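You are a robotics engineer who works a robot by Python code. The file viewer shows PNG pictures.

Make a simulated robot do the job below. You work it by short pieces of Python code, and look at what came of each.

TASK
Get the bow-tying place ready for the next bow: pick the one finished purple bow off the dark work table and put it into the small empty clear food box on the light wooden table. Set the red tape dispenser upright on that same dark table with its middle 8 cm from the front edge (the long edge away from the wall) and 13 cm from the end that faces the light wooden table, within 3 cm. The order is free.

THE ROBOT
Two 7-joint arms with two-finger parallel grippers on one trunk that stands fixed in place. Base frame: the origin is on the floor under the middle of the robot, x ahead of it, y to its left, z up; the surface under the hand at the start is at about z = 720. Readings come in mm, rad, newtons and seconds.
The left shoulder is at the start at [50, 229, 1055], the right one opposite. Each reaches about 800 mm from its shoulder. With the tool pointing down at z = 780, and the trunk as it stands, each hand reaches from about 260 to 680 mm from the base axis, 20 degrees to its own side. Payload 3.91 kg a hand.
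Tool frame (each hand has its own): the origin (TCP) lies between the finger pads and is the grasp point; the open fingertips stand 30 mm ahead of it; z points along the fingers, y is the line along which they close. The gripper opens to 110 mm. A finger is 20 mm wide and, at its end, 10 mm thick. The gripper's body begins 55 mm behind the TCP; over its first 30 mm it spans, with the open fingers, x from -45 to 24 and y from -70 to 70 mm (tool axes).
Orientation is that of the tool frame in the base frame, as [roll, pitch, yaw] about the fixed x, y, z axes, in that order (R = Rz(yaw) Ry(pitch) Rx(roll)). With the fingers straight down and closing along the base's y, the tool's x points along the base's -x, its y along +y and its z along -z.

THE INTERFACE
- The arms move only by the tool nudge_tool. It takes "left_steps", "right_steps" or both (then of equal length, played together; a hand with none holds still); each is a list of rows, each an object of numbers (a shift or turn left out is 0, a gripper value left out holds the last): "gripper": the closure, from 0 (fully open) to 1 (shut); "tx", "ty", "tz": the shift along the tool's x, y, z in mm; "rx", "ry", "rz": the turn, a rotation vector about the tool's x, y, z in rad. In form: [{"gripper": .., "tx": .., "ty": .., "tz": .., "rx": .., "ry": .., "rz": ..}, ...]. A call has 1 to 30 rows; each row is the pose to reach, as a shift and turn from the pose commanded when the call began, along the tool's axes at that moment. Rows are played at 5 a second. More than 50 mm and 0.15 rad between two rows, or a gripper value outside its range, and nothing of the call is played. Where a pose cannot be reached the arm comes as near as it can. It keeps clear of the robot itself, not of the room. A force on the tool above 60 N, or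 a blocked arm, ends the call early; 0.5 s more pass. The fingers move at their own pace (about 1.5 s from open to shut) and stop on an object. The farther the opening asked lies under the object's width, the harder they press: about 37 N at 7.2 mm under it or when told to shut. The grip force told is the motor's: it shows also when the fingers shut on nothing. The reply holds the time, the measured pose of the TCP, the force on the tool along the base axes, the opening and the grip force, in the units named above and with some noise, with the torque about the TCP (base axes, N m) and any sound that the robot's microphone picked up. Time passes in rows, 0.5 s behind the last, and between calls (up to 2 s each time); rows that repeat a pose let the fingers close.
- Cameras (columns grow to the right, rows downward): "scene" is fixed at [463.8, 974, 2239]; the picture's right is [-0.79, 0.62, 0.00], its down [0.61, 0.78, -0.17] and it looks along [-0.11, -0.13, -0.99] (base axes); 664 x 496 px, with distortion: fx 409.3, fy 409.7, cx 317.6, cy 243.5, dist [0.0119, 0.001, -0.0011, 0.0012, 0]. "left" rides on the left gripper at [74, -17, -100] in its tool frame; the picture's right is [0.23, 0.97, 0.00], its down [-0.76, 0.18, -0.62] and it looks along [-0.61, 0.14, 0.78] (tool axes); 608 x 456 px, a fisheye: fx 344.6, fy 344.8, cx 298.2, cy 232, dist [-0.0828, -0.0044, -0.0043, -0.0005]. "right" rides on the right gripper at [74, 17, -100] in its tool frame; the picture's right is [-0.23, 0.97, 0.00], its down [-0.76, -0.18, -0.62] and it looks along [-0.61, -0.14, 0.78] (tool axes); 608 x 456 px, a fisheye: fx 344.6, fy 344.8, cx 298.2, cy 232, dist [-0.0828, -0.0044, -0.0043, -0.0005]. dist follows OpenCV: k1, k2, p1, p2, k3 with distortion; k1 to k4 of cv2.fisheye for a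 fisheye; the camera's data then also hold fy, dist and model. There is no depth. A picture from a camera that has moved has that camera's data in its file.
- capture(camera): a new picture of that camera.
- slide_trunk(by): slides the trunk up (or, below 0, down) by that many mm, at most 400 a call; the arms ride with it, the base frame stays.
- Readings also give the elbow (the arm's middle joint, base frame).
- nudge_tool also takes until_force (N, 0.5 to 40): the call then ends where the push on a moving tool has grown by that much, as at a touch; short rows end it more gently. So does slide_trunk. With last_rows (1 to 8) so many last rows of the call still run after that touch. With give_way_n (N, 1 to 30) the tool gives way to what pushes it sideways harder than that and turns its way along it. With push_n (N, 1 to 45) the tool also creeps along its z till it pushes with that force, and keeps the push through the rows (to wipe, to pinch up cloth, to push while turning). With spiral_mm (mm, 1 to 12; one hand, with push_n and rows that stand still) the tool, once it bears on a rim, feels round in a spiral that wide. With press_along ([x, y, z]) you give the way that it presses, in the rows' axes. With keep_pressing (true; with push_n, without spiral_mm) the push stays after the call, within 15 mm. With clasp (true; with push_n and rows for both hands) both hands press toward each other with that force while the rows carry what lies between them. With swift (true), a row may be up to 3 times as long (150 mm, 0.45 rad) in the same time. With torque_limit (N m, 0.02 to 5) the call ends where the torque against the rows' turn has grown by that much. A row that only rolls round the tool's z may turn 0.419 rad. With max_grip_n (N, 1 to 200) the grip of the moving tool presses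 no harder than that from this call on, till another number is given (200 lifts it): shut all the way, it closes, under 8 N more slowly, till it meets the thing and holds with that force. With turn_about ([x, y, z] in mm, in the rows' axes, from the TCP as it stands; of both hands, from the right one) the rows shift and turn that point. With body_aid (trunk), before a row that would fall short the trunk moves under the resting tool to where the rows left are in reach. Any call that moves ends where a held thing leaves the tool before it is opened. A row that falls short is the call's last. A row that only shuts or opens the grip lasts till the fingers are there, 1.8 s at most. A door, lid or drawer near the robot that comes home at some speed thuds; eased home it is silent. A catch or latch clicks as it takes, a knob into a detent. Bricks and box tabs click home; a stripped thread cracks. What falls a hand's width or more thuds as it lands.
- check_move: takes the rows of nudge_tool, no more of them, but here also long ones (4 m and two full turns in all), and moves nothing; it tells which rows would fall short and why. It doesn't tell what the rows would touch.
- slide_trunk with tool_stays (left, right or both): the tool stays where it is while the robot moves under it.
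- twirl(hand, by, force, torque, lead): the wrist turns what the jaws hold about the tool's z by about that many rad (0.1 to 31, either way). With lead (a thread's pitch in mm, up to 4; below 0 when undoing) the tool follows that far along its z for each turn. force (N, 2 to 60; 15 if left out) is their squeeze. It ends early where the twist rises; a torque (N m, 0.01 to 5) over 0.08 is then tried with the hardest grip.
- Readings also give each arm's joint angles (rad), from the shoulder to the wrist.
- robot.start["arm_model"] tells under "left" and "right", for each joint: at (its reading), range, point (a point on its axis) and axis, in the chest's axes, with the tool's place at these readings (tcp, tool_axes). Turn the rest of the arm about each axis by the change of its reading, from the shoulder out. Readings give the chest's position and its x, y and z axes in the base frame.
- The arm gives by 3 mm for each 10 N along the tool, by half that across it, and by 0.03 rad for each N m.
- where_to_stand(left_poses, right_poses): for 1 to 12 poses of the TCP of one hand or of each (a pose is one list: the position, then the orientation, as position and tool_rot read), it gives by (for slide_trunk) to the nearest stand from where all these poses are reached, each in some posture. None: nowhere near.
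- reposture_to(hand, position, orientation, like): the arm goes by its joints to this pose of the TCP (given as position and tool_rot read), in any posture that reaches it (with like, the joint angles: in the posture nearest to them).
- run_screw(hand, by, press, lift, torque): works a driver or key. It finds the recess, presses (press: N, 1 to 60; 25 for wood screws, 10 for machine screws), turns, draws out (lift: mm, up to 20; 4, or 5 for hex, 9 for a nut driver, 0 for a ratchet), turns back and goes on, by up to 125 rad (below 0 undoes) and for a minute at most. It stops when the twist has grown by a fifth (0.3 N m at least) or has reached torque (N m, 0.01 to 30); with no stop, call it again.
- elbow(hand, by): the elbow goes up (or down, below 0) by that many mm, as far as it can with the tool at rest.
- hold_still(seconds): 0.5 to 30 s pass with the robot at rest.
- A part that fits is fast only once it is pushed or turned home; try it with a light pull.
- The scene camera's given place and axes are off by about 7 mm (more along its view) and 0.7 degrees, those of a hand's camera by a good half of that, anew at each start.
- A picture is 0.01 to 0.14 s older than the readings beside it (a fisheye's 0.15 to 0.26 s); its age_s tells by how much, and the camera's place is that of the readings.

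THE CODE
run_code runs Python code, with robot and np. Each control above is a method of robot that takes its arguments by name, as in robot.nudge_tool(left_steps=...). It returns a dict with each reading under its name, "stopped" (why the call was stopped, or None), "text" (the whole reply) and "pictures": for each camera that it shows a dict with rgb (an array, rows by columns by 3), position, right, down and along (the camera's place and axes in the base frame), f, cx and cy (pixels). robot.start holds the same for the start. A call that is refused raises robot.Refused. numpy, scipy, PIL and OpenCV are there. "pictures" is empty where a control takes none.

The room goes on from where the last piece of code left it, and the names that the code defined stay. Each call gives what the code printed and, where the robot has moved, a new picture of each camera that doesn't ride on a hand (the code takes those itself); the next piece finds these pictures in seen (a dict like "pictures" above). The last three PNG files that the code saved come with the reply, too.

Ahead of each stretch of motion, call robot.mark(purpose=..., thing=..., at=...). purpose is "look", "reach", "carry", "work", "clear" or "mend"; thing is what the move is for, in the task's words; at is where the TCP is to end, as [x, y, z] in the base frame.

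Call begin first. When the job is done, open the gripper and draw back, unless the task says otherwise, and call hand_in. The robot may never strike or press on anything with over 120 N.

Request:
begin()

```text
The code runs in /workdir/runs/start0.
t: 0.0
left_position: [392.9, 452.5, 1059.5]
left_tool_rot: [3.141, 0.0, -3.141]
left_wrist_force: [0.8, 0.0, 0.3]
left_torque: [-0.04, -0.01, -0.02]
left_grip_width: 109.8
left_grip_force: 0.1
left_joint angles: [-0.215, 2.061, 0.405, 1.6, 2.058, -1.702, 0.215]
left_elbow: [101.0, 496.4, 1201.7]
right_position: [414.7, 40.5, 1102.0]
right_tool_rot: [-3.142, 0.0, 3.141]
right_wrist_force: [-0.2, 1.1, 0.5]
right_torque: [0.0, 0.02, 0.04]
right_grip_width: 110.0
right_grip_force: 0.0
right_joint angles: [2.007, 0.065, -1.368, 1.292, -1.196, 1.892, -1.808]
right_elbow: [330.6, -231.3, 1189.8]
trunk travel left (down, up): [-275.0, 228.0]
chest position: [0.8, 0.4, 1055.7]
chest axes: [[1.0, 0.0, 0.0], [0.0, 1.0, 0.0], [0.0, 0.0, 1.0]]
at 0 s; pictures: scene
```

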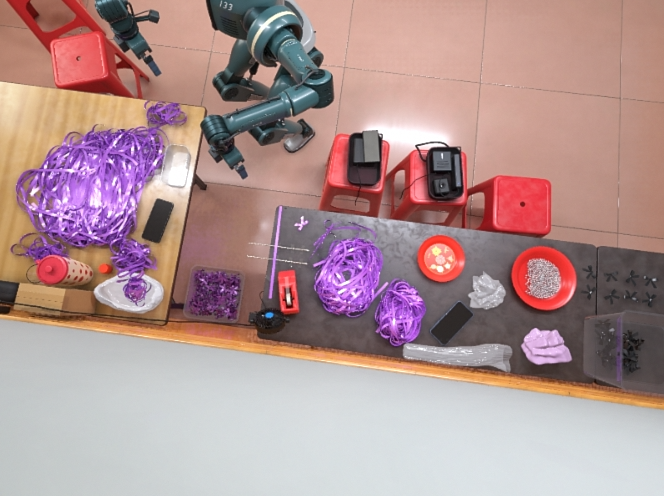

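```python
import numpy as np, cv2
from PIL import Image
print(robot.start.keys())
for k,v in robot.start.items():
    if k not in('pictures','text'): print(k,v)
sc=robot.start['pictures']['scene']
print({k:v for k,v in sc.items() if k!='rgb'})
im=Image.fromarray(sc['rgb']); 
im.crop((130,130,400,370)).resize((1350,1200),Image.LANCZOS).save('crop.png')
L0=robot.capture(camera='left'); R0=robot.capture(camera='right')
print(L0.keys())
for n,p in (('left',L0),('right',R0)):
    q=p['pictures'][n]
    print({k:v for k,v in q.items() if k!='rgb'})
    Image.fromarray(q['rgb']).resize((1216,912),Image.LANCZOS).save(n+'0.png')
```

```text
dict_keys(['stopped', 'text', 't', 'left_position', 'left_tool_rot', 'left_wrist_force', 'left_torque', 'left_grip_width', 'left_grip_force', 'left_joint angles', 'left_elbow', 'right_position', 'right_tool_rot', 'right_wrist_force', 'right_torque', 'right_grip_width', 'right_grip_force', 'right_joint angles', 'right_elbow', 'trunk travel left (down, up)', 'chest position', 'chest axes', 'pictures', 'arm_model'])
stopped None
t 0.0
left_position [392.9, 452.5, 1059.5]
left_tool_rot [3.141, 0.0, -3.141]
left_wrist_force [0.8, 0.0, 0.3]
left_torque [-0.04, -0.01, -0.02]
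left_grip_width 109.8
left_grip_force 0.1
left_joint angles [-0.215, 2.061, 0.405, 1.6, 2.058, -1.702, 0.215]
left_elbow [101.0, 496.4, 1201.7]
right_position [414.7, 40.5, 1102.0]
right_tool_rot [-3.142, 0.0, 3.141]
right_wrist_force [-0.2, 1.1, 0.5]
right_torque [0.0, 0.02, 0.04]
right_grip_width 110.0
right_grip_force 0.0
right_joint angles [2.007, 0.065, -1.368, 1.292, -1.196, 1.892, -1.808]
right_elbow [330.6, -231.3, 1189.8]
trunk travel left (down, up) [-275.0, 228.0]
chest position [0.8, 0.4, 1055.7]
chest axes [[1.0, 0.0, 0.0], [0.0, 1.0, 0.0], [0.0, 0.0, 1.0]]
arm_model {'left': {'at': [-0.21398, 2.06141, 0.40561, 1.60047, 2.05862, -1.70239, 0.21537], 'range': [[-1.15192, 2.96706], [-0.40143, 2.56563], [-2.56563, 2.56563], [0.03491, 2.51327], [-2.86234, 2.86234], [-2.00713, 2.00713], [-3.00197, 3.00197]], 'point': [[50.0, 164.6, 0.0], [50.0, 229.0, 0.0], [59.3, 311.0, 42.8], [100.5, 498.7, 145.6], [196.0, 495.9, 167.5], [393.6, 452.6, 194.3], [393.6, 452.6, 139.3]], 'axis': [[0.0, -1.0, 0.0], [0.9772, 0.0, -0.2124], [-0.1001, -0.8821, -0.4604], [0.2135, 0.4329, -0.8758], [-0.9684, 0.212, -0.1312], [-0.2139, -0.9769, 0.0001], [0.0, 0.0001, 1.0]], 'slides': [False, False, False, False, False, False, False], 'tcp': [393.6, 452.6, 4.3], 'tool_axes': [[-1.0, 0.0001, 0.0], [0.0001, 1.0, -0.0001], [0.0, -0.0001, -1.0]]}, 'right': {'at': [2.00643, 0.06423, -1.36851, 1.29119, -1.19625, 1.89264, -1.80799], 'range': [[-1.15192, 2.96706], [-0.40143, 2.56563], [-2.56563, 2.56563], [0.03491, 2.51327], [-2.86234, 2.86234], [-2.00713, 2.00713], [-3.00197, 3.00197]], 'point': [[50.0, -164.6, 0.0], [50.0, -229.0, 0.0], [134.1, -235.0, 39.2], [329.9, -229.4, 134.7], [368.9, -147.5, 172.0], [414.4, 40.6, 236.7], [414.4, 40.6, 181.7]], 'axis': [[0.0, -1.0, 0.0], [0.4219, 0.0, -0.9066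], [0.9048, -0.0643, 0.421], [-0.425, -0.2005, 0.8827], [0.2231, 0.9219, 0.3168], [-0.9719, 0.2353, -0.0001], [0.0002, 0.0005, -1.0]], 'slides': [False, False, False, False, False, False, False], 'tcp': [414.4, 40.6, 46.7], 'tool_axes': [[-1.0, 0.0003, -0.0002], [0.0003, 1.0, 0.0005], [0.0002, 0.0005, -1.0]]}}
{'position': array([ 463.8,  974. , 2239. ]), 'right': array([-0.7866,  0.6174,  0.    ]), 'down': array([ 0.6083,  0.775 , -0.1712]), 'along': array([-0.1057, -0.1347, -0.9852]), 'f': 409.3, 'cx': 317.6, 'cy': 243.5, 'fy': 409.7, 'dist': array([ 0.0119,  0.001 , -0.0011,  0.0012,  0.    ]), 'model': 'radial', 'age_s': 0.097}
dict_keys(['stopped', 'text', 'taken', 'pictures'])
{'position': array([ 320.4,  435.4, 1160. ]), 'right': array([-0.2271,  0.9739, -0.0012]), 'down': array([0.7614, 0.1784, 0.6233]), 'along': array([ 0.6073,  0.1405, -0.782 ]), 'f': 344.6, 'cx': 298.2, 'cy': 232.0, 'fy': 344.8, 'dist': array([-0.0828, -0.0044, -0.0043, -0.0005]), 'model': 'fisheye', 'age_s': 0.219}
{'position': array([ 339.9,   58. , 1202.4]), 'right': array([0.2265, 0.974 , 0.0012]), 'down': array([ 0.7613, -0.1778,  0.6235]), 'along': array([ 0.6075, -0.1403, -0.7818]), 'f': 344.6, 'cx': 298.2, 'cy': 232.0, 'fy': 344.8, 'dist': array([-0.0828, -0.0044, -0.0043, -0.0005]), 'model': 'fisheye', 'age_s': 0.169}
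at 0 s; pictures: crop.png, left0.png, right0.png
```

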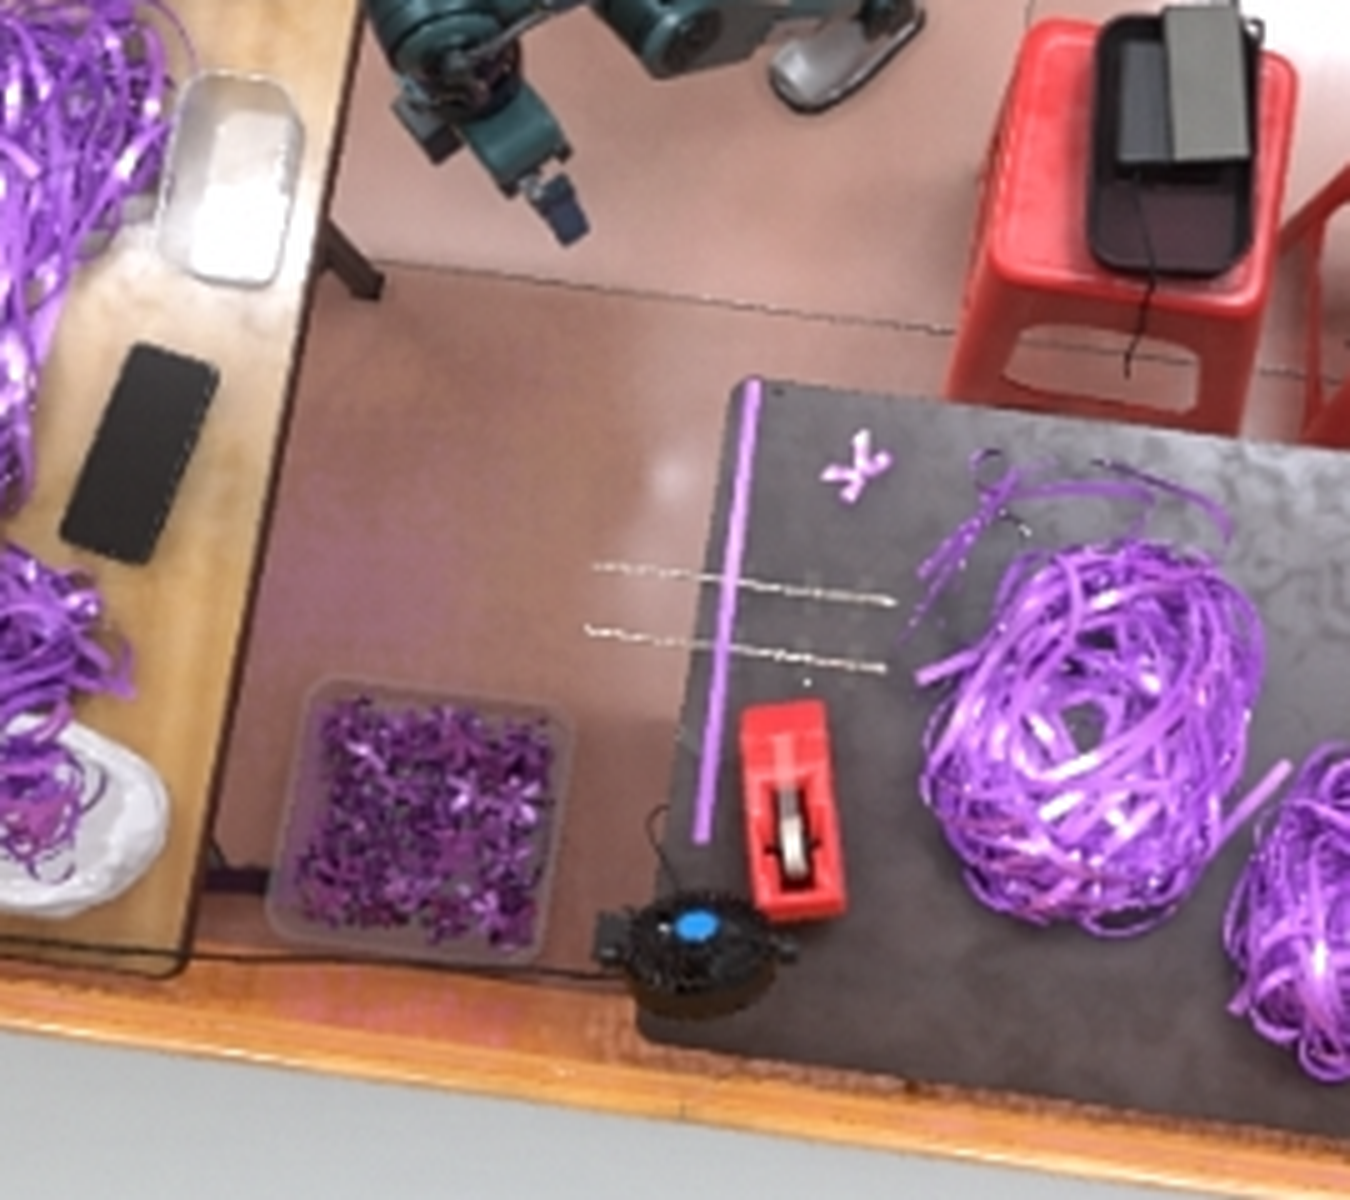

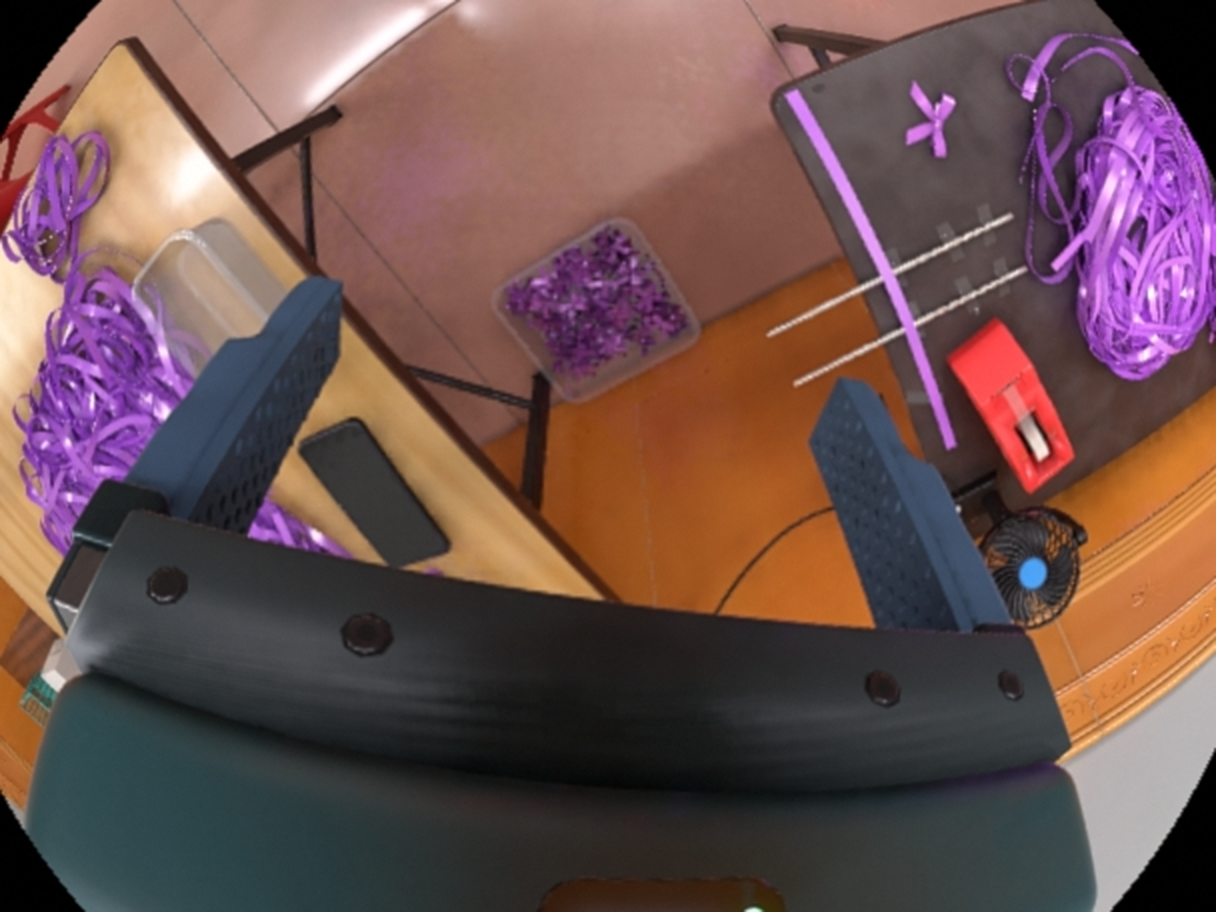

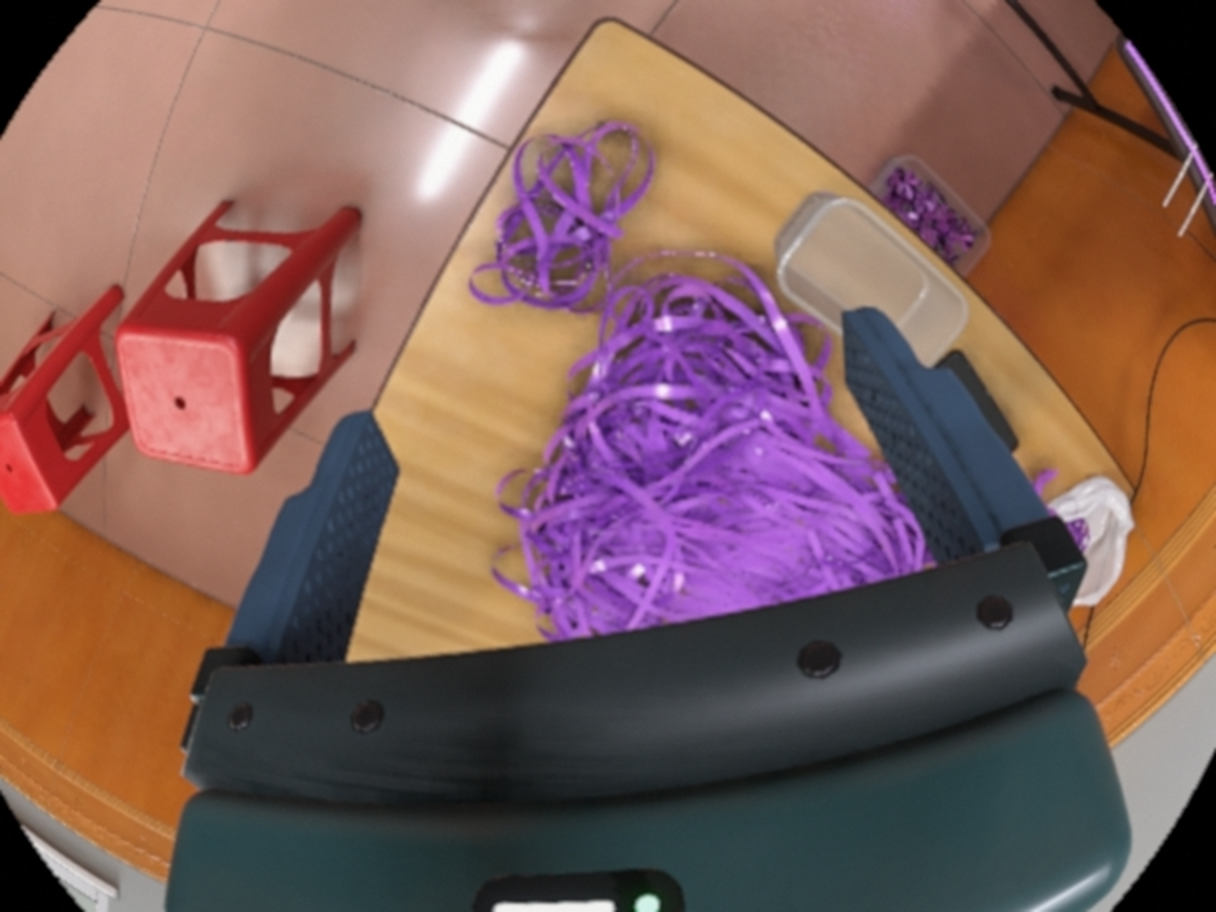

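```python
from scipy.spatial.transform import Rotation as Rot
def K(c): return np.array([[c['f'],0,c['cx']],[0,c['fy'],c['cy']],[0,0,1.]])
def ray(c,u,v):
    p=np.array([[[u,v]]],float)
    if c['model']=='fisheye':
        xd=(u-c['cx'])/c['f']; yd=(v-c['cy'])/c['fy']; td=np.hypot(xd,yd); th=td
        k=c['dist']
        for _ in range(30):
            f=th*(1+k[0]*th**2+k[1]*th**4+k[2]*th**6+k[3]*th**8)-td
            df=1+3*k[0]*th**2+5*k[1]*th**4+7*k[2]*th**6+9*k[3]*th**8
            th-=f/df
        s=np.sin(th)/max(td,1e-9)
        d=np.array([xd*s,yd*s,np.cos(th)])
    else:
        x=cv2.undistortPoints(p,K(c),np.array(c['dist']))[0,0]; d=np.array([x[0],x[1],1.])
    d=d[0]*c['right']+d[1]*c['down']+d[2]*c['along']
    return np.array(c['position'],float),d/np.linalg.norm(d)
def onz(c,u,v,z):
    o,d=ray(c,u,v); return o+d*(z-o[2])/d[2]
def proj(c,P):
    P=np.atleast_2d(np.array(P,float))-c['position']
    X=np.stack([P@c['right'],P@c['down'],P@c['along']],1)
    if c['model']=='fisheye':
        r=np.hypot(X[:,0],X[:,1]); th=np.arctan2(r,X[:,2]); k=c['dist']
        td=th*(1+k[0]*th**2+k[1]*th**4+k[2]*th**6+k[3]*th**8)
        return np.stack([c['cx']+c['f']*td*X[:,0]/r,c['cy']+c['fy']*td*X[:,1]/r],1)
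    return cv2.projectPoints(X,np.zeros(3),np.zeros(3),K(c),np.array(c['dist']))[0][:,0]
def tri(obs):
    A=np.zeros((3,3));b=np.zeros(3);rs=[ray(*o) for o in obs]
    for o,d in rs:
        M=np.eye(3)-np.outer(d,d);A+=M;b+=M@o
    P=np.linalg.solve(A,b)
    return P,[round(float(np.linalg.norm(np.cross(P-o,d))),1) for o,d in rs]
def zoom(c,box,s,name,grid=10):
    x0,y0,x1,y1=box
    a=cv2.resize(c['rgb'][y0:y1,x0:x1],None,fx=s,fy=s,interpolation=cv2.INTER_CUBIC).copy()
    if grid:
        for x in range((x0//grid+1)*grid,x1,grid):
            X=int((x-x0+.5)*s); cv2.line(a,(X,0),(X,10),(255,255,0),1); cv2.putText(a,str(x),(X-12,22),0,.4,(255,255,0),1)
        for y in range((y0//grid+1)*grid,y1,grid):
            Y=int((y-y0+.5)*s); cv2.line(a,(0,Y),(10,Y),(255,255,0),1); cv2.putText(a,str(y),(12,Y+4),0,.4,(255,255,0),1)
    Image.fromarray(a).save(name); return a
l0=L0['pictures']['left']; r0=R0['pictures']['right']
zoom(sc,(235,195,345,345),8,'a.png')
zoom(l0,(370,10,590,330),4,'b.png',20)
zoom(r0,(370,70,510,200),8,'c.png')
```

```text
at 0 s; pictures: a.png, b.png, c.png
```

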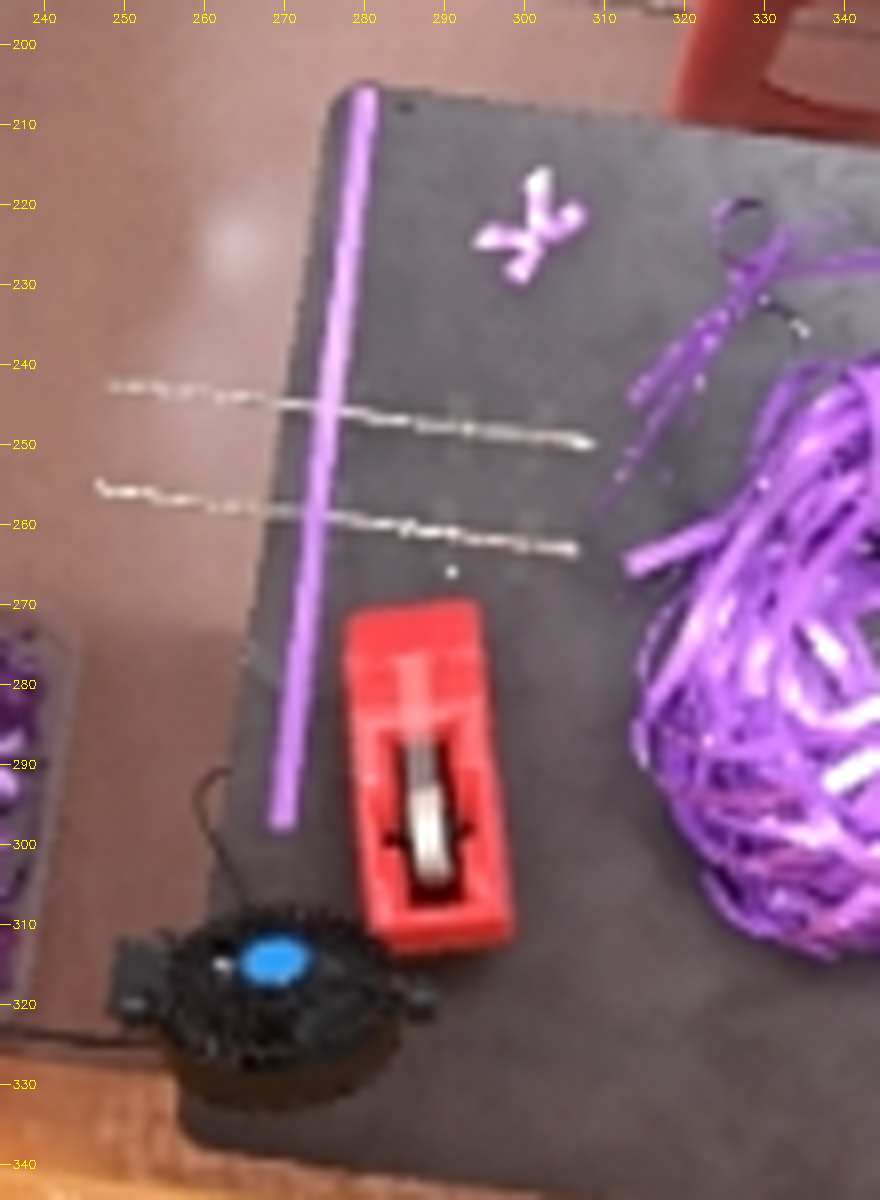

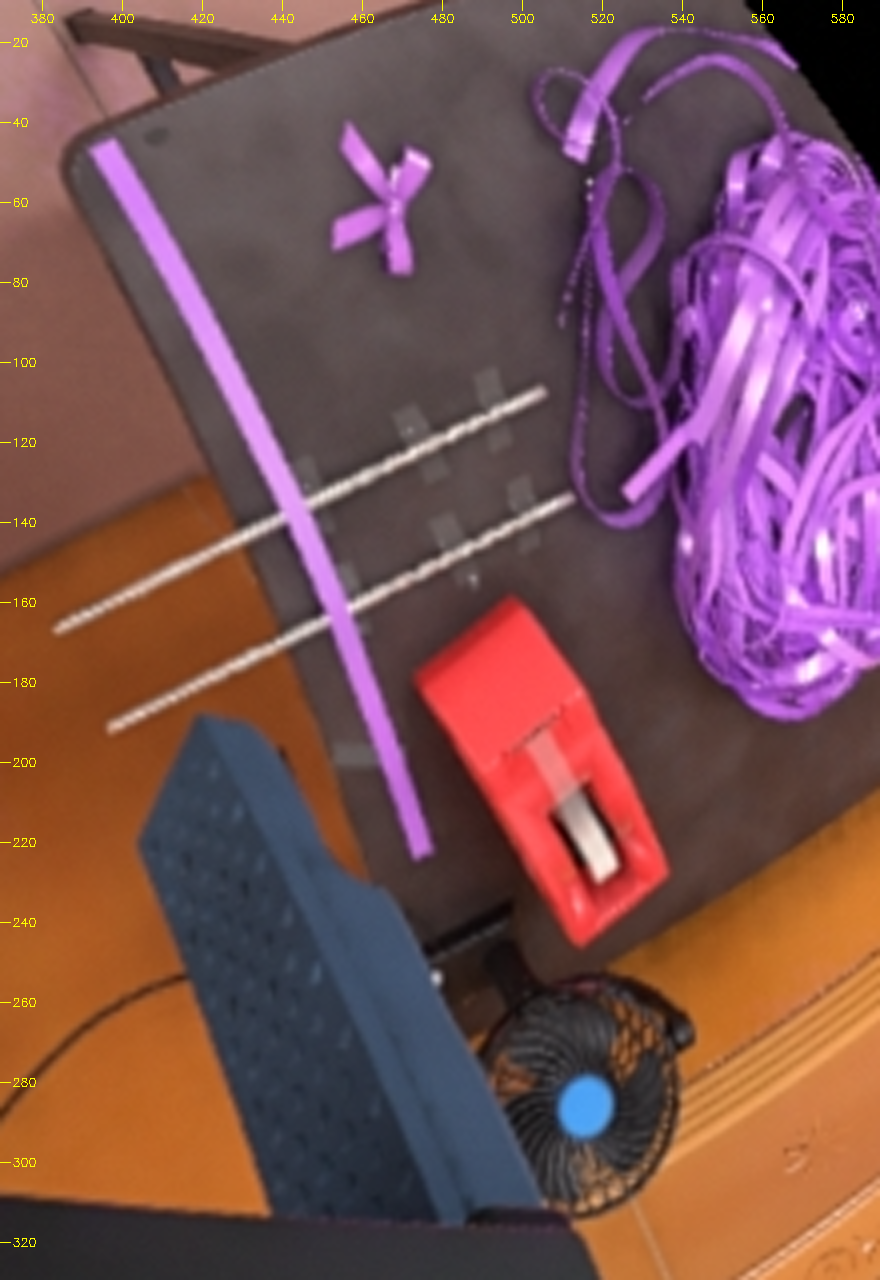

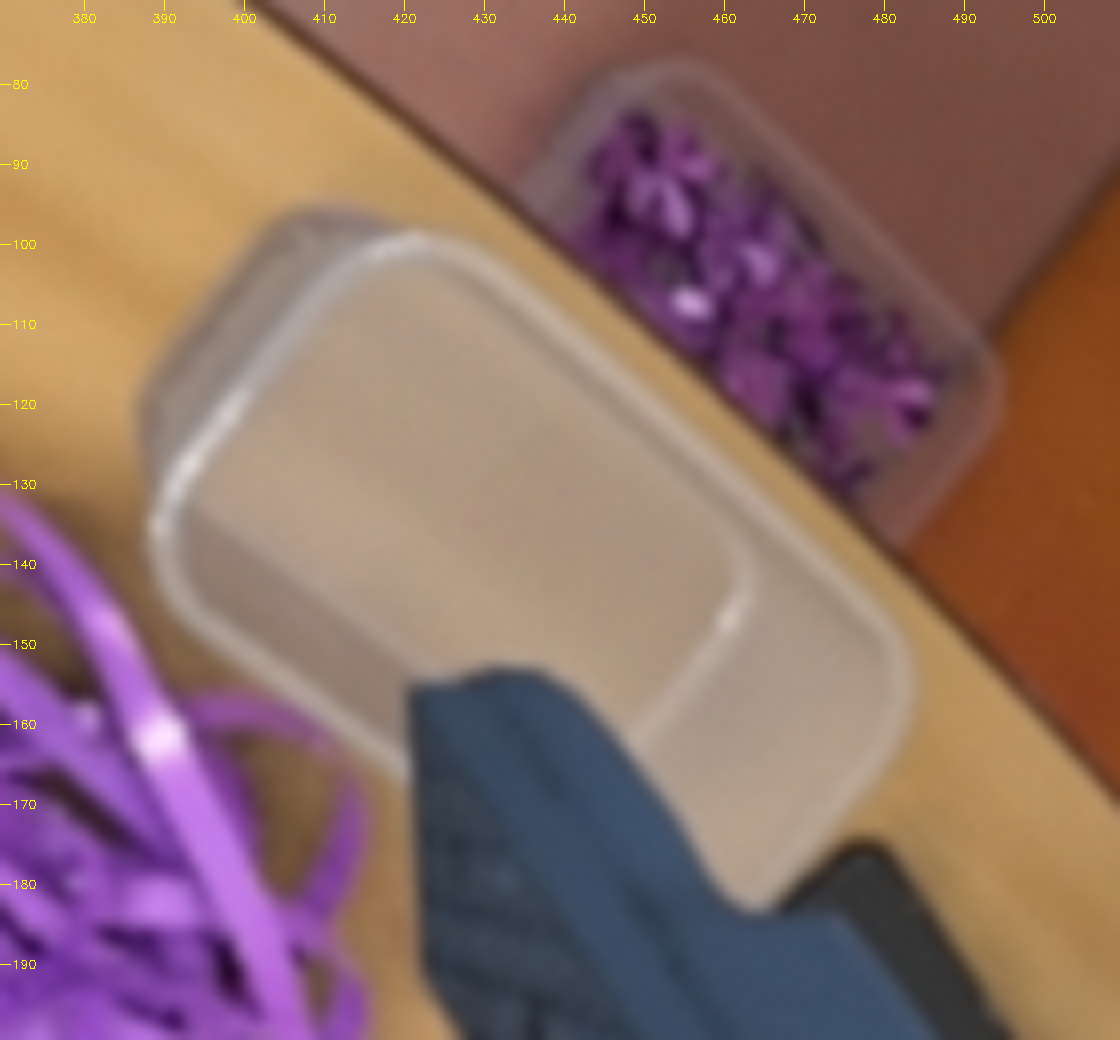

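```python
np.set_printoptions(precision=1,suppress=True)
def A(x,y): return (235+x/8-.5,195+y/8-.5)
def B(x,y): return (370+x/4-.5,10+y/4-.5)
pairs={'ribbon front':(A(366,88),B(103,145)),'ribbon back':(A(283,828),B(423,855)),'rod1 in':(A(594,442),B(546,391)),'rod2 in':(A(578,548),B(574,497)),
'rod1 out':(A(108,385),B(55,631)),'rod2 out':(A(96,486),B(108,730)),'spot':(A(405,106),B(156,136)),'knot':(A(535,233),B(394,205)),'fan':(A(275,960),B(586,1106)),
'dispFL':(A(345,612),B(415,679)),'dispFR':(A(479,600),B(513,596)),'dispBL':(A(373,952),B(579,947)),'dispBR':(A(515,942),B(669,874)),'tape end':(A(412,655),B(539,733)),'speck':(A(451,571),B(473,580)),
'x1':(A(330,410),B(292,512)),'x2':(A(318,515),B(340,614))}
for k,(a,b) in pairs.items():
    P,e=tri([(sc,*a),(l0,*b)]); print(k,P,e, onz(sc,*a,720), onz(l0,*b,720))
zoom(sc,(135,90,225,250),8,'a.png')
zoom(l0,(40,90,240,300),5,'b.png',20)
```

```text
ribbon front [328.7 564.2 732.2] [5.4, 5.4] [322.3 562.  720. ] [334.4 566.6 720. ]
ribbon back [565.9 817.6 724.1] [1.5, 1.5] [564.8 817.9 720. ] [569.7 820.7 720. ]
rod1 in [346.2 764.9 727.4] [4.0, 4.0] [341.7 764.5 720. ] [350.7 769.7 720. ]
rod2 in [382.  799.6 727.7] [3.3, 3.3] [378.3 799.4 720. ] [386.3 805.3 720. ]
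rod1 out [506.6 604.  734.4] [2.2, 2.2] [505.2 601.8 720. ] [514.9 608.7 720. ]
rod2 out [539.6 638.8 735.5] [2.7, 2.7] [538.1 636.9 720. ] [550.1 644.9 720. ]
spot [319.  581.6 727.3] [5.4, 5.4] [313.  580.6 720. ] [324.4 582.9 720. ]
knot [307.4 669.9 731.4] [4.2, 4.2] [302.1 668.  720. ] [311.3 675.5 720. ]
fan [591.1 873.2 850.2] [0.6, 0.6] [603.7 863.4 720. ] [ 703.9 1057.4  720. ]
dispFL [483.1 757.6 734.1] [1.2, 1.2] [482.1 756.1 720. ] [489.6 767.9 720. ]
dispFR [433.  790.3 729. ] [3.3, 3.3] [429.6 790.2 720. ] [438.6 796.7 720. ]
dispBL [562.4 891.4 775.4] [0.2, 0.2] [566.2 888.2 720. ] [597.  957.2 720. ]
dispBR [512.2 925.9 772.1] [1.5, 1.5] [512.4 924.7 720. ] [539.6 991.3 720. ]
tape end [470.7 797.4 774.4] [1.2, 1.2] [469.7 791.3 720. ] [493.2 848.  720. ]
speck [434.9 770.9 724.2] [3.3, 3.3] [431.6 771.3 720. ] [439.2 773.1 720. ]
x1 [434.  676.3 730.4] [4.0, 4.0] [430.1 675.8 720. ] [440.7 680.8 720. ]
x2 [467.1 712.9 731.5] [2.8, 2.8] [464.5 712.  720. ] [473.7 719.3 720. ]
at 0 s; pictures: a.png, b.png
```

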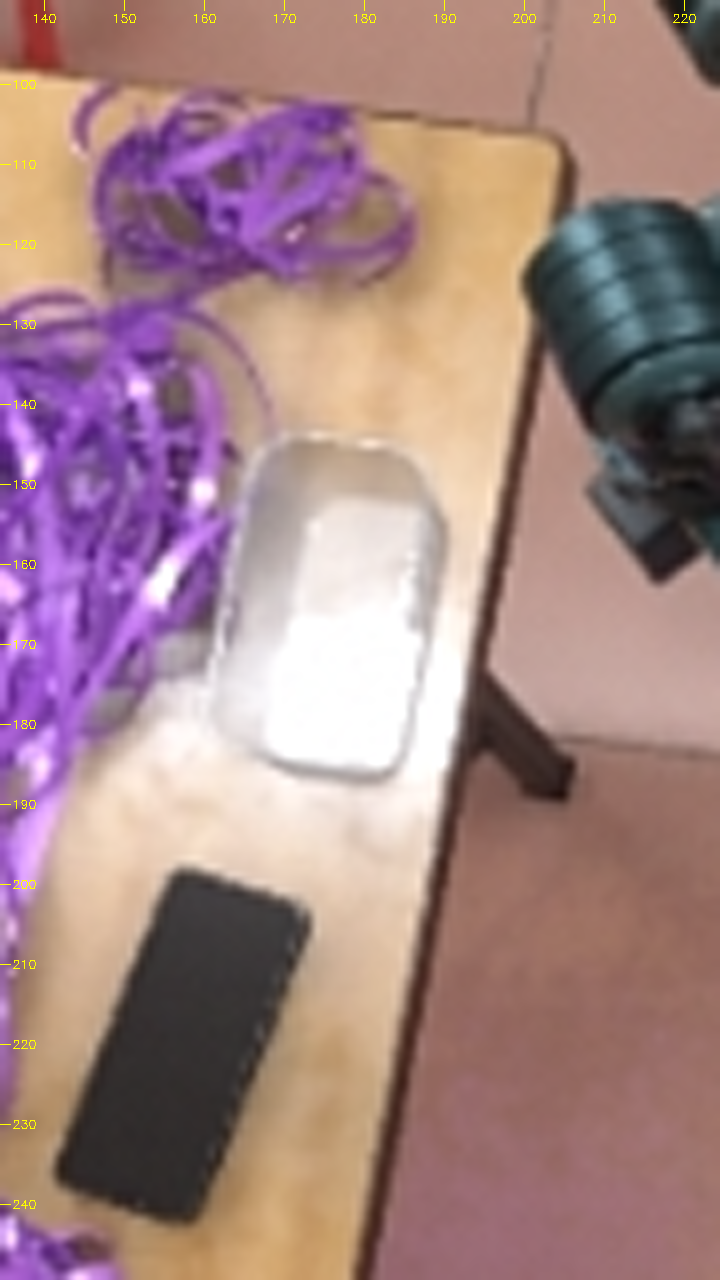

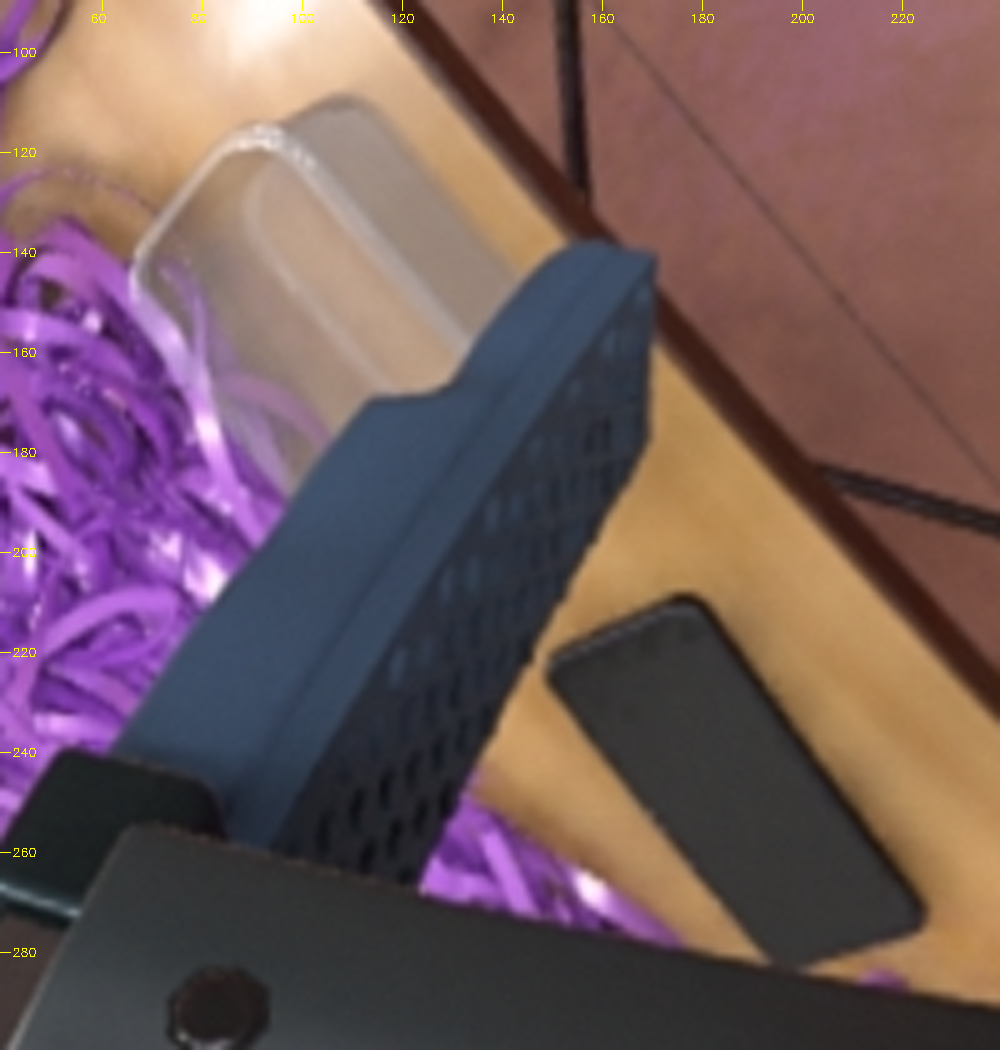

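```python
def A2(x,y): return (135+x/8-.5,90+y/8-.5)
def B2(x,y): return (40+x/5-.5,90+y/5-.5)
def C(x,y): return (370+x/8-.5,70+y/8-.5)
def F(x,y): return (x/2-.5,y/2-.5)
print('phone',tri([(sc,*A2(175,871)),(l0,*B2(549,668))]),tri([(sc,*A2(308,910)),(l0,*B2(690,597))]),tri([(sc,*A2(193,1222)),(l0,*B2(925,917))]))
print('phone3',tri([(sc,*A2(308,910)),(l0,*B2(690,597)),(r0,*C(870,845))]))
print('corner',tri([(sc,*A2(558,142)),(l0,*F(128,41)),(r0,*F(611,21))]))
print('rim c1',tri([(l0,*B2(262,127)),(r0,*C(410,238))]))
print('rim c2',tri([(l0,*B2(133,275)),(r0,*C(160,560))]))
print('rim c2',tri([(l0,*B2(133,275)),(r0,*C(160,560)),(sc,*A2(265,447))]))
print('bottom c1',tri([(l0,*B2(345,97)),(r0,*C(315,205))]))
for z in (720,770,780):
    print(z,[onz(r0,*C(*p),z) for p in [(410,238),(160,560),(905,670),(750,925)]])
print([onz(sc,*A2(*p),720) for p in [(320,505),(440,520),(395,770),(270,760)]])
print('dark front edge',[onz(l0,*B(*p),725) for p in [(120,122),(200,90),(300,52),(420,8)]])
print('dark end edge',[onz(l0,*B(*p),725) for p in [(75,195),(130,310),(215,490),(290,660),(355,860)]])
print('sc front',[onz(sc,*A(*p),725) for p in [(400,89),(600,115),(870,147)]],onz(sc,597,246.5,725))
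print('sc end',[onz(sc,*A(*p),725) for p in [(325,130),(292,340),(245,650),(210,890),(180,1110)]])
```

```text
phone (array([673.7, 267.6, 754.6]), [4.0, 4.0]) (array([635.8, 318.5, 753. ]), [2.1, 2.1]) (array([763.8, 403.6, 743.7]), [1.6, 1.6])
phone3 (array([644.6, 310.4, 737.7]), [6.6, 6.2, 6.6])
corner (array([333.3,  67.7, 730.7]), [16.4, 8.4, 10.5])
rim c1 (array([484.5, 190. , 781.3]), [1.5, 1.5])
rim c2 (array([534.3, 138.1, 784.6]), [3.0, 3.0])
rim c2 (array([526.9, 139.4, 792.7]), [4.7, 6.8, 6.8])
bottom c1 (array([494.9, 188.6, 728.1]), [0.8, 0.8])
720 [array([507.4, 209.5, 720. ]), array([568.1, 151.1, 720. ]), array([617.3, 322.8, 720. ]), array([677.5, 283.6, 720. ])]
770 [array([490. , 193.8, 770. ]), array([544.5, 141.5, 770. ]), array([588.6, 295.4, 770. ]), array([642.5, 260.2, 770. ])]
780 [array([486.5, 190.7, 780. ]), array([539.7, 139.5, 780. ]), array([582.8, 289.9, 780. ]), array([635.5, 255.5, 780. ])]
[array([519. , 137.3, 720. ]), array([477.3, 179.7, 720. ]), array([567.4, 270.2, 720. ]), array([612., 229., 720.])]
dark front edge [array([324.2, 568.2, 725. ]), array([302. , 590.9, 725. ]), array([272.1, 620.7, 725. ]), array([230.7, 659.8, 725. ])]
dark end edge [array([354.8, 561.3, 725. ]), array([387.8, 591.7, 725. ]), array([441.3, 645. , 725. ]), array([497.2, 703.8, 725. ]), array([578.2, 781.8, 725. ])]
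sc front [array([310.3, 573.8, 725. ]), array([243.1, 642.7, 725. ]), array([151.8, 734.3, 725. ])] [-508.6 1418.1  725. ]
sc end [array([350.5, 567.7, 725. ]), array([424.1, 639.2, 725. ]), array([529.1, 742.3, 725. ]), array([607.7, 820.3, 725. ]), array([677.2, 890.6, 725. ])]
at 0 s; pictures: none, as the robot has not moved
```

```python
U=np.array([-1,1,0])/2**.5; V=np.array([1,1,0])/2**.5
def ortho(c,z,ur,vr,s,name=None,grid=50):
    us=np.arange(ur[0],ur[1],1/s); vs=np.arange(vr[0],vr[1],1/s)
    uu,vv=np.meshgrid(us,vs)
    P=uu[...,None]*U+vv[...,None]*V+np.array([0,0,z])
    q=proj(c,P.reshape(-1,3)).reshape(len(vs),len(us),2).astype(np.float32)
    a=cv2.remap(c['rgb'],q[...,0],q[...,1],cv2.INTER_CUBIC)
    if grid:
        for u in range(int(np.ceil(ur[0]/grid))*grid,ur[1],grid):
            X=int((u-ur[0])*s); cv2.putText(a,str(u),(X-12,12),0,.4,(255,255,0),1)
            for v in range(int(np.ceil(vr[0]/grid))*grid,vr[1],grid):
                Y=int((v-vr[0])*s); cv2.drawMarker(a,(X,Y),(255,255,0),cv2.MARKER_CROSS,7,1)
        for v in range(int(np.ceil(vr[0]/grid))*grid,vr[1],grid):
            cv2.putText(a,str(v),(0,int((v-vr[0])*s)+4),0,.4,(255,255,0),1)
    if name: Image.fromarray(a).save(name)
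    return a
ortho(l0,725,(80,480),(590,1130),2.5,'a.png'); ortho(sc,725,(80,480),(590,1130),2.5,'b.png');
```

```text
at 0 s; pictures: a.png, b.png
```

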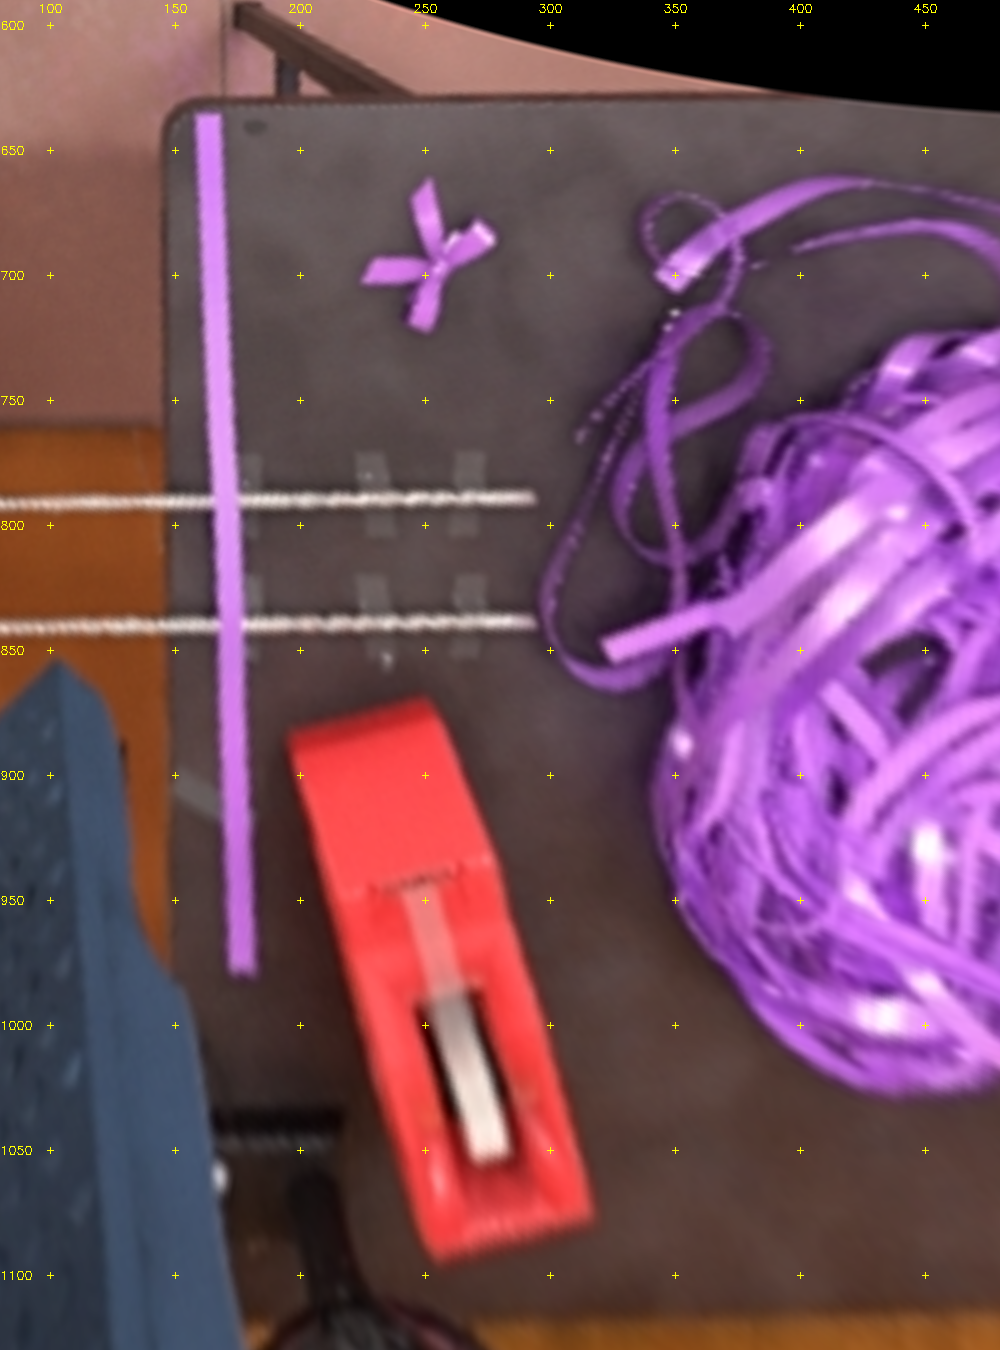

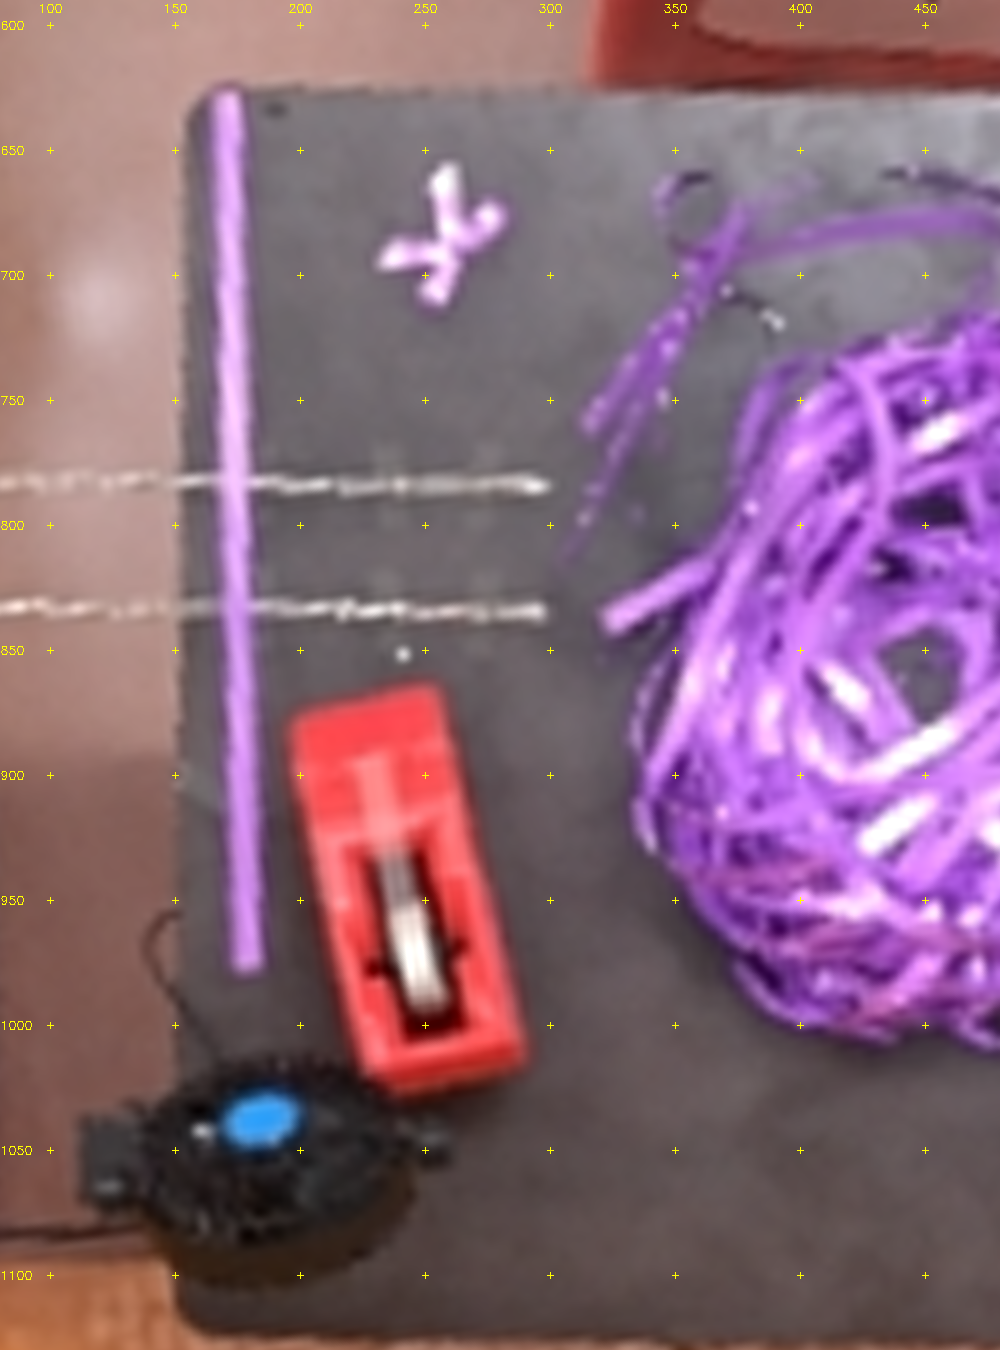

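```python
am=robot.start['arm_model']['left']
def fk(q,chest=1055.):
    T=np.eye(4); pts=[]
    for i in range(7):
        p=np.array(am['point'][i]);a=np.array(am['axis'][i]);a=a/np.linalg.norm(a)
        pts.append((T@np.r_[p,1])[:3]+[0,0,chest])
        R=Rot.from_rotvec(a*(q[i]-am['at'][i])).as_matrix()
        M=np.eye(4);M[:3,:3]=R;M[:3,3]=p-R@p;T=T@M
    return (T@np.r_[am['tcp'],1])[:3]+[0,0,chest],T[:3,:3]@np.array(am['tool_axes']).T,pts
for j4 in (0.035,0.2,0.3,0.4,0.6,0.8):
    q=list(am['at']);q[3]=j4;_,_,pts=fk(q);print(j4,np.linalg.norm(pts[5]-pts[1]))
def Rtool(az,tilt=0,camtop=True):
    # az: azimuth (deg) toward which the fingers lean; camtop: tool x away/up
    a=np.radians(az);t=np.radians(tilt);h=np.array([np.cos(a),np.sin(a),0]);up=np.array([0,0,1.])
    z=h*np.sin(t)-up*np.cos(t);x=h*np.cos(t)+up*np.sin(t)
    if not camtop:x=-x
    return np.stack([x,np.cross(z,x),z],1)
def eul(R): return list(map(float,Rot.from_matrix(R).as_euler('xyz')))
def uv(u,v,z): return u*U+v*V+np.array([0,0,z])
def touv(P): return np.array([P@U,P@V,P[2]])
dc=uv(243,947,755); dax=np.array([np.cos(np.radians(59)),np.sin(np.radians(59)),0])
for off in (0,15,30):
  for tilt in (40,45,50,55,60,65):
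    P=dc-dax*off
    R=Rtool(59,tilt)
    w=P-190*R[:,2]
    r=robot.where_to_stand(left_poses=[list(map(float,P))+eul(R)])
    print(off,tilt,w,round(np.hypot(w[0]-50,w[1]-229)),r['text'][:200])
```

```text
0.035 610.5923693834973
0.2 610.9357842542114
0.3 609.1208460074314
0.4 605.7838323961945
0.6 594.5807564274415
0.8 577.4385905231268
0 40 [434.9 736.8 900.5] 637 by: None
0 45 [428.6 726.3 889.4] 625 by: None
0 50 [422.8 716.7 877.1] 614 by: None
0 55 [417.6 708.  864. ] 604 by: None
0 60 [413.1 700.4 850. ] 595 by: None
0 65 [409.1 693.9 835.3] 587 by: None
15 40 [427.2 723.9 900.5] 622 by: None
15 45 [420.9 713.4 889.4] 610 by: None
15 50 [415.1 703.8 877.1] 599 by: None
15 55 [409.9 695.2 864. ] 589 by: None
15 60 [405.3 687.6 850. ] 580 by: -200.0
15 65 [401.4 681.  835.3] 573 by: -200.0
30 40 [419.5 711.1 900.5] 607 by: None
30 45 [413.2 700.6 889.4] 595 by: None
30 50 [407.4 691.  877.1] 584 by: None
30 55 [402.2 682.3 864. ] 574 by: -200.0
30 60 [397.6 674.7 850. ] 565 by: -200.0
30 65 [393.7 668.1 835.3] 558 by: -200.0
at 0 s; pictures: scene
```

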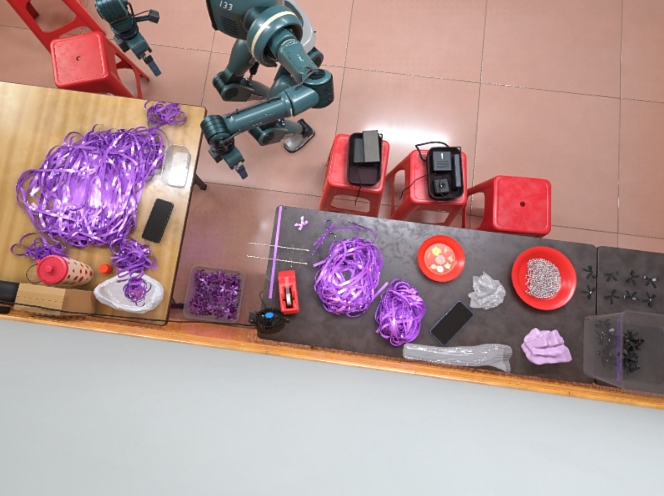

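```python
cmdP=np.array([393.6,452.6,1059.3]); cmdR=np.array(am['tool_axes']).T
cmdR=Rot.from_matrix(cmdR).as_matrix()
def row(P,R,g=None,P0=None,R0=None):
    P0=cmdP if P0 is None else P0; R0=cmdR if R0 is None else R0
    t=R0.T@(np.array(P)-P0); r=Rot.from_matrix(R0.T@R).as_rotvec()
    d=dict(tx=float(t[0]),ty=float(t[1]),tz=float(t[2]),rx=float(r[0]),ry=float(r[1]),rz=float(r[2]))
    if g is not None: d['gripper']=float(g)
    return d
# raise targets by 200 to mimic a trunk lowered by 200
for top in (True,False):
  for off,tilt in ((0,55),(0,60),(15,45),(15,50),(15,55),(15,60),(30,50)):
    P=dc-dax*off+[0,0,190]; R=Rtool(59,tilt,top)
    r=robot.check_move(left_steps=[row(P-dax*150+[0,0,40],R),row(P,R)])
    print(top,off,tilt,r['text'][:500].replace('\n',' | '))
```

```text
True 0 55 every row is in reach
True 0 60 every row is in reach
True 15 45 every row is in reach
True 15 50 every row is in reach
True 15 55 every row is in reach
True 15 60 every row is in reach
True 30 50 every row is in reach
False 0 55 every row is in reach
False 0 60 every row is in reach
False 15 45 every row is in reach
False 15 50 every row is in reach
False 15 55 every row is in reach
False 15 60 every row is in reach
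False 30 50 every row is in reach
at 0 s; pictures: scene
```

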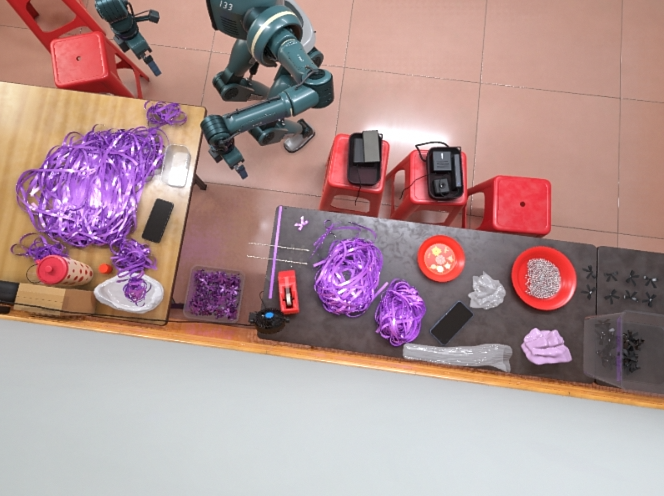

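```python
a=zoom(sc,(80,0,400,220),4,'a.png',20)
for p in [(0,0,0),(0,100,0),(100,100,400),(200,100,400),(300,100,400),(200,-100,400),(300,-100,400)]:
    q=proj(sc,p)[0]; X=(int((q[0]-80+.5)*4),int((q[1]+.5)*4)); cv2.drawMarker(a,X,(0,255,0),0,10,2); cv2.putText(a,str(p),X,0,.4,(0,255,0),1)
Image.fromarray(a).save('a.png')
print('light leg foot',tri([(l0,*F(338,113)),(sc,*A2(565,780))]))
print('dark leg foot',tri([(l0,*F(778,33)),(r0,*F(1055,93))]))
```

```text
light leg foot (array([522.7,  80. , 155.7]), [3.5, 3.5])
dark leg foot (array([360.5, 538. , 632.9]), [75.2, 75.2])
at 0 s; pictures: a.png
```

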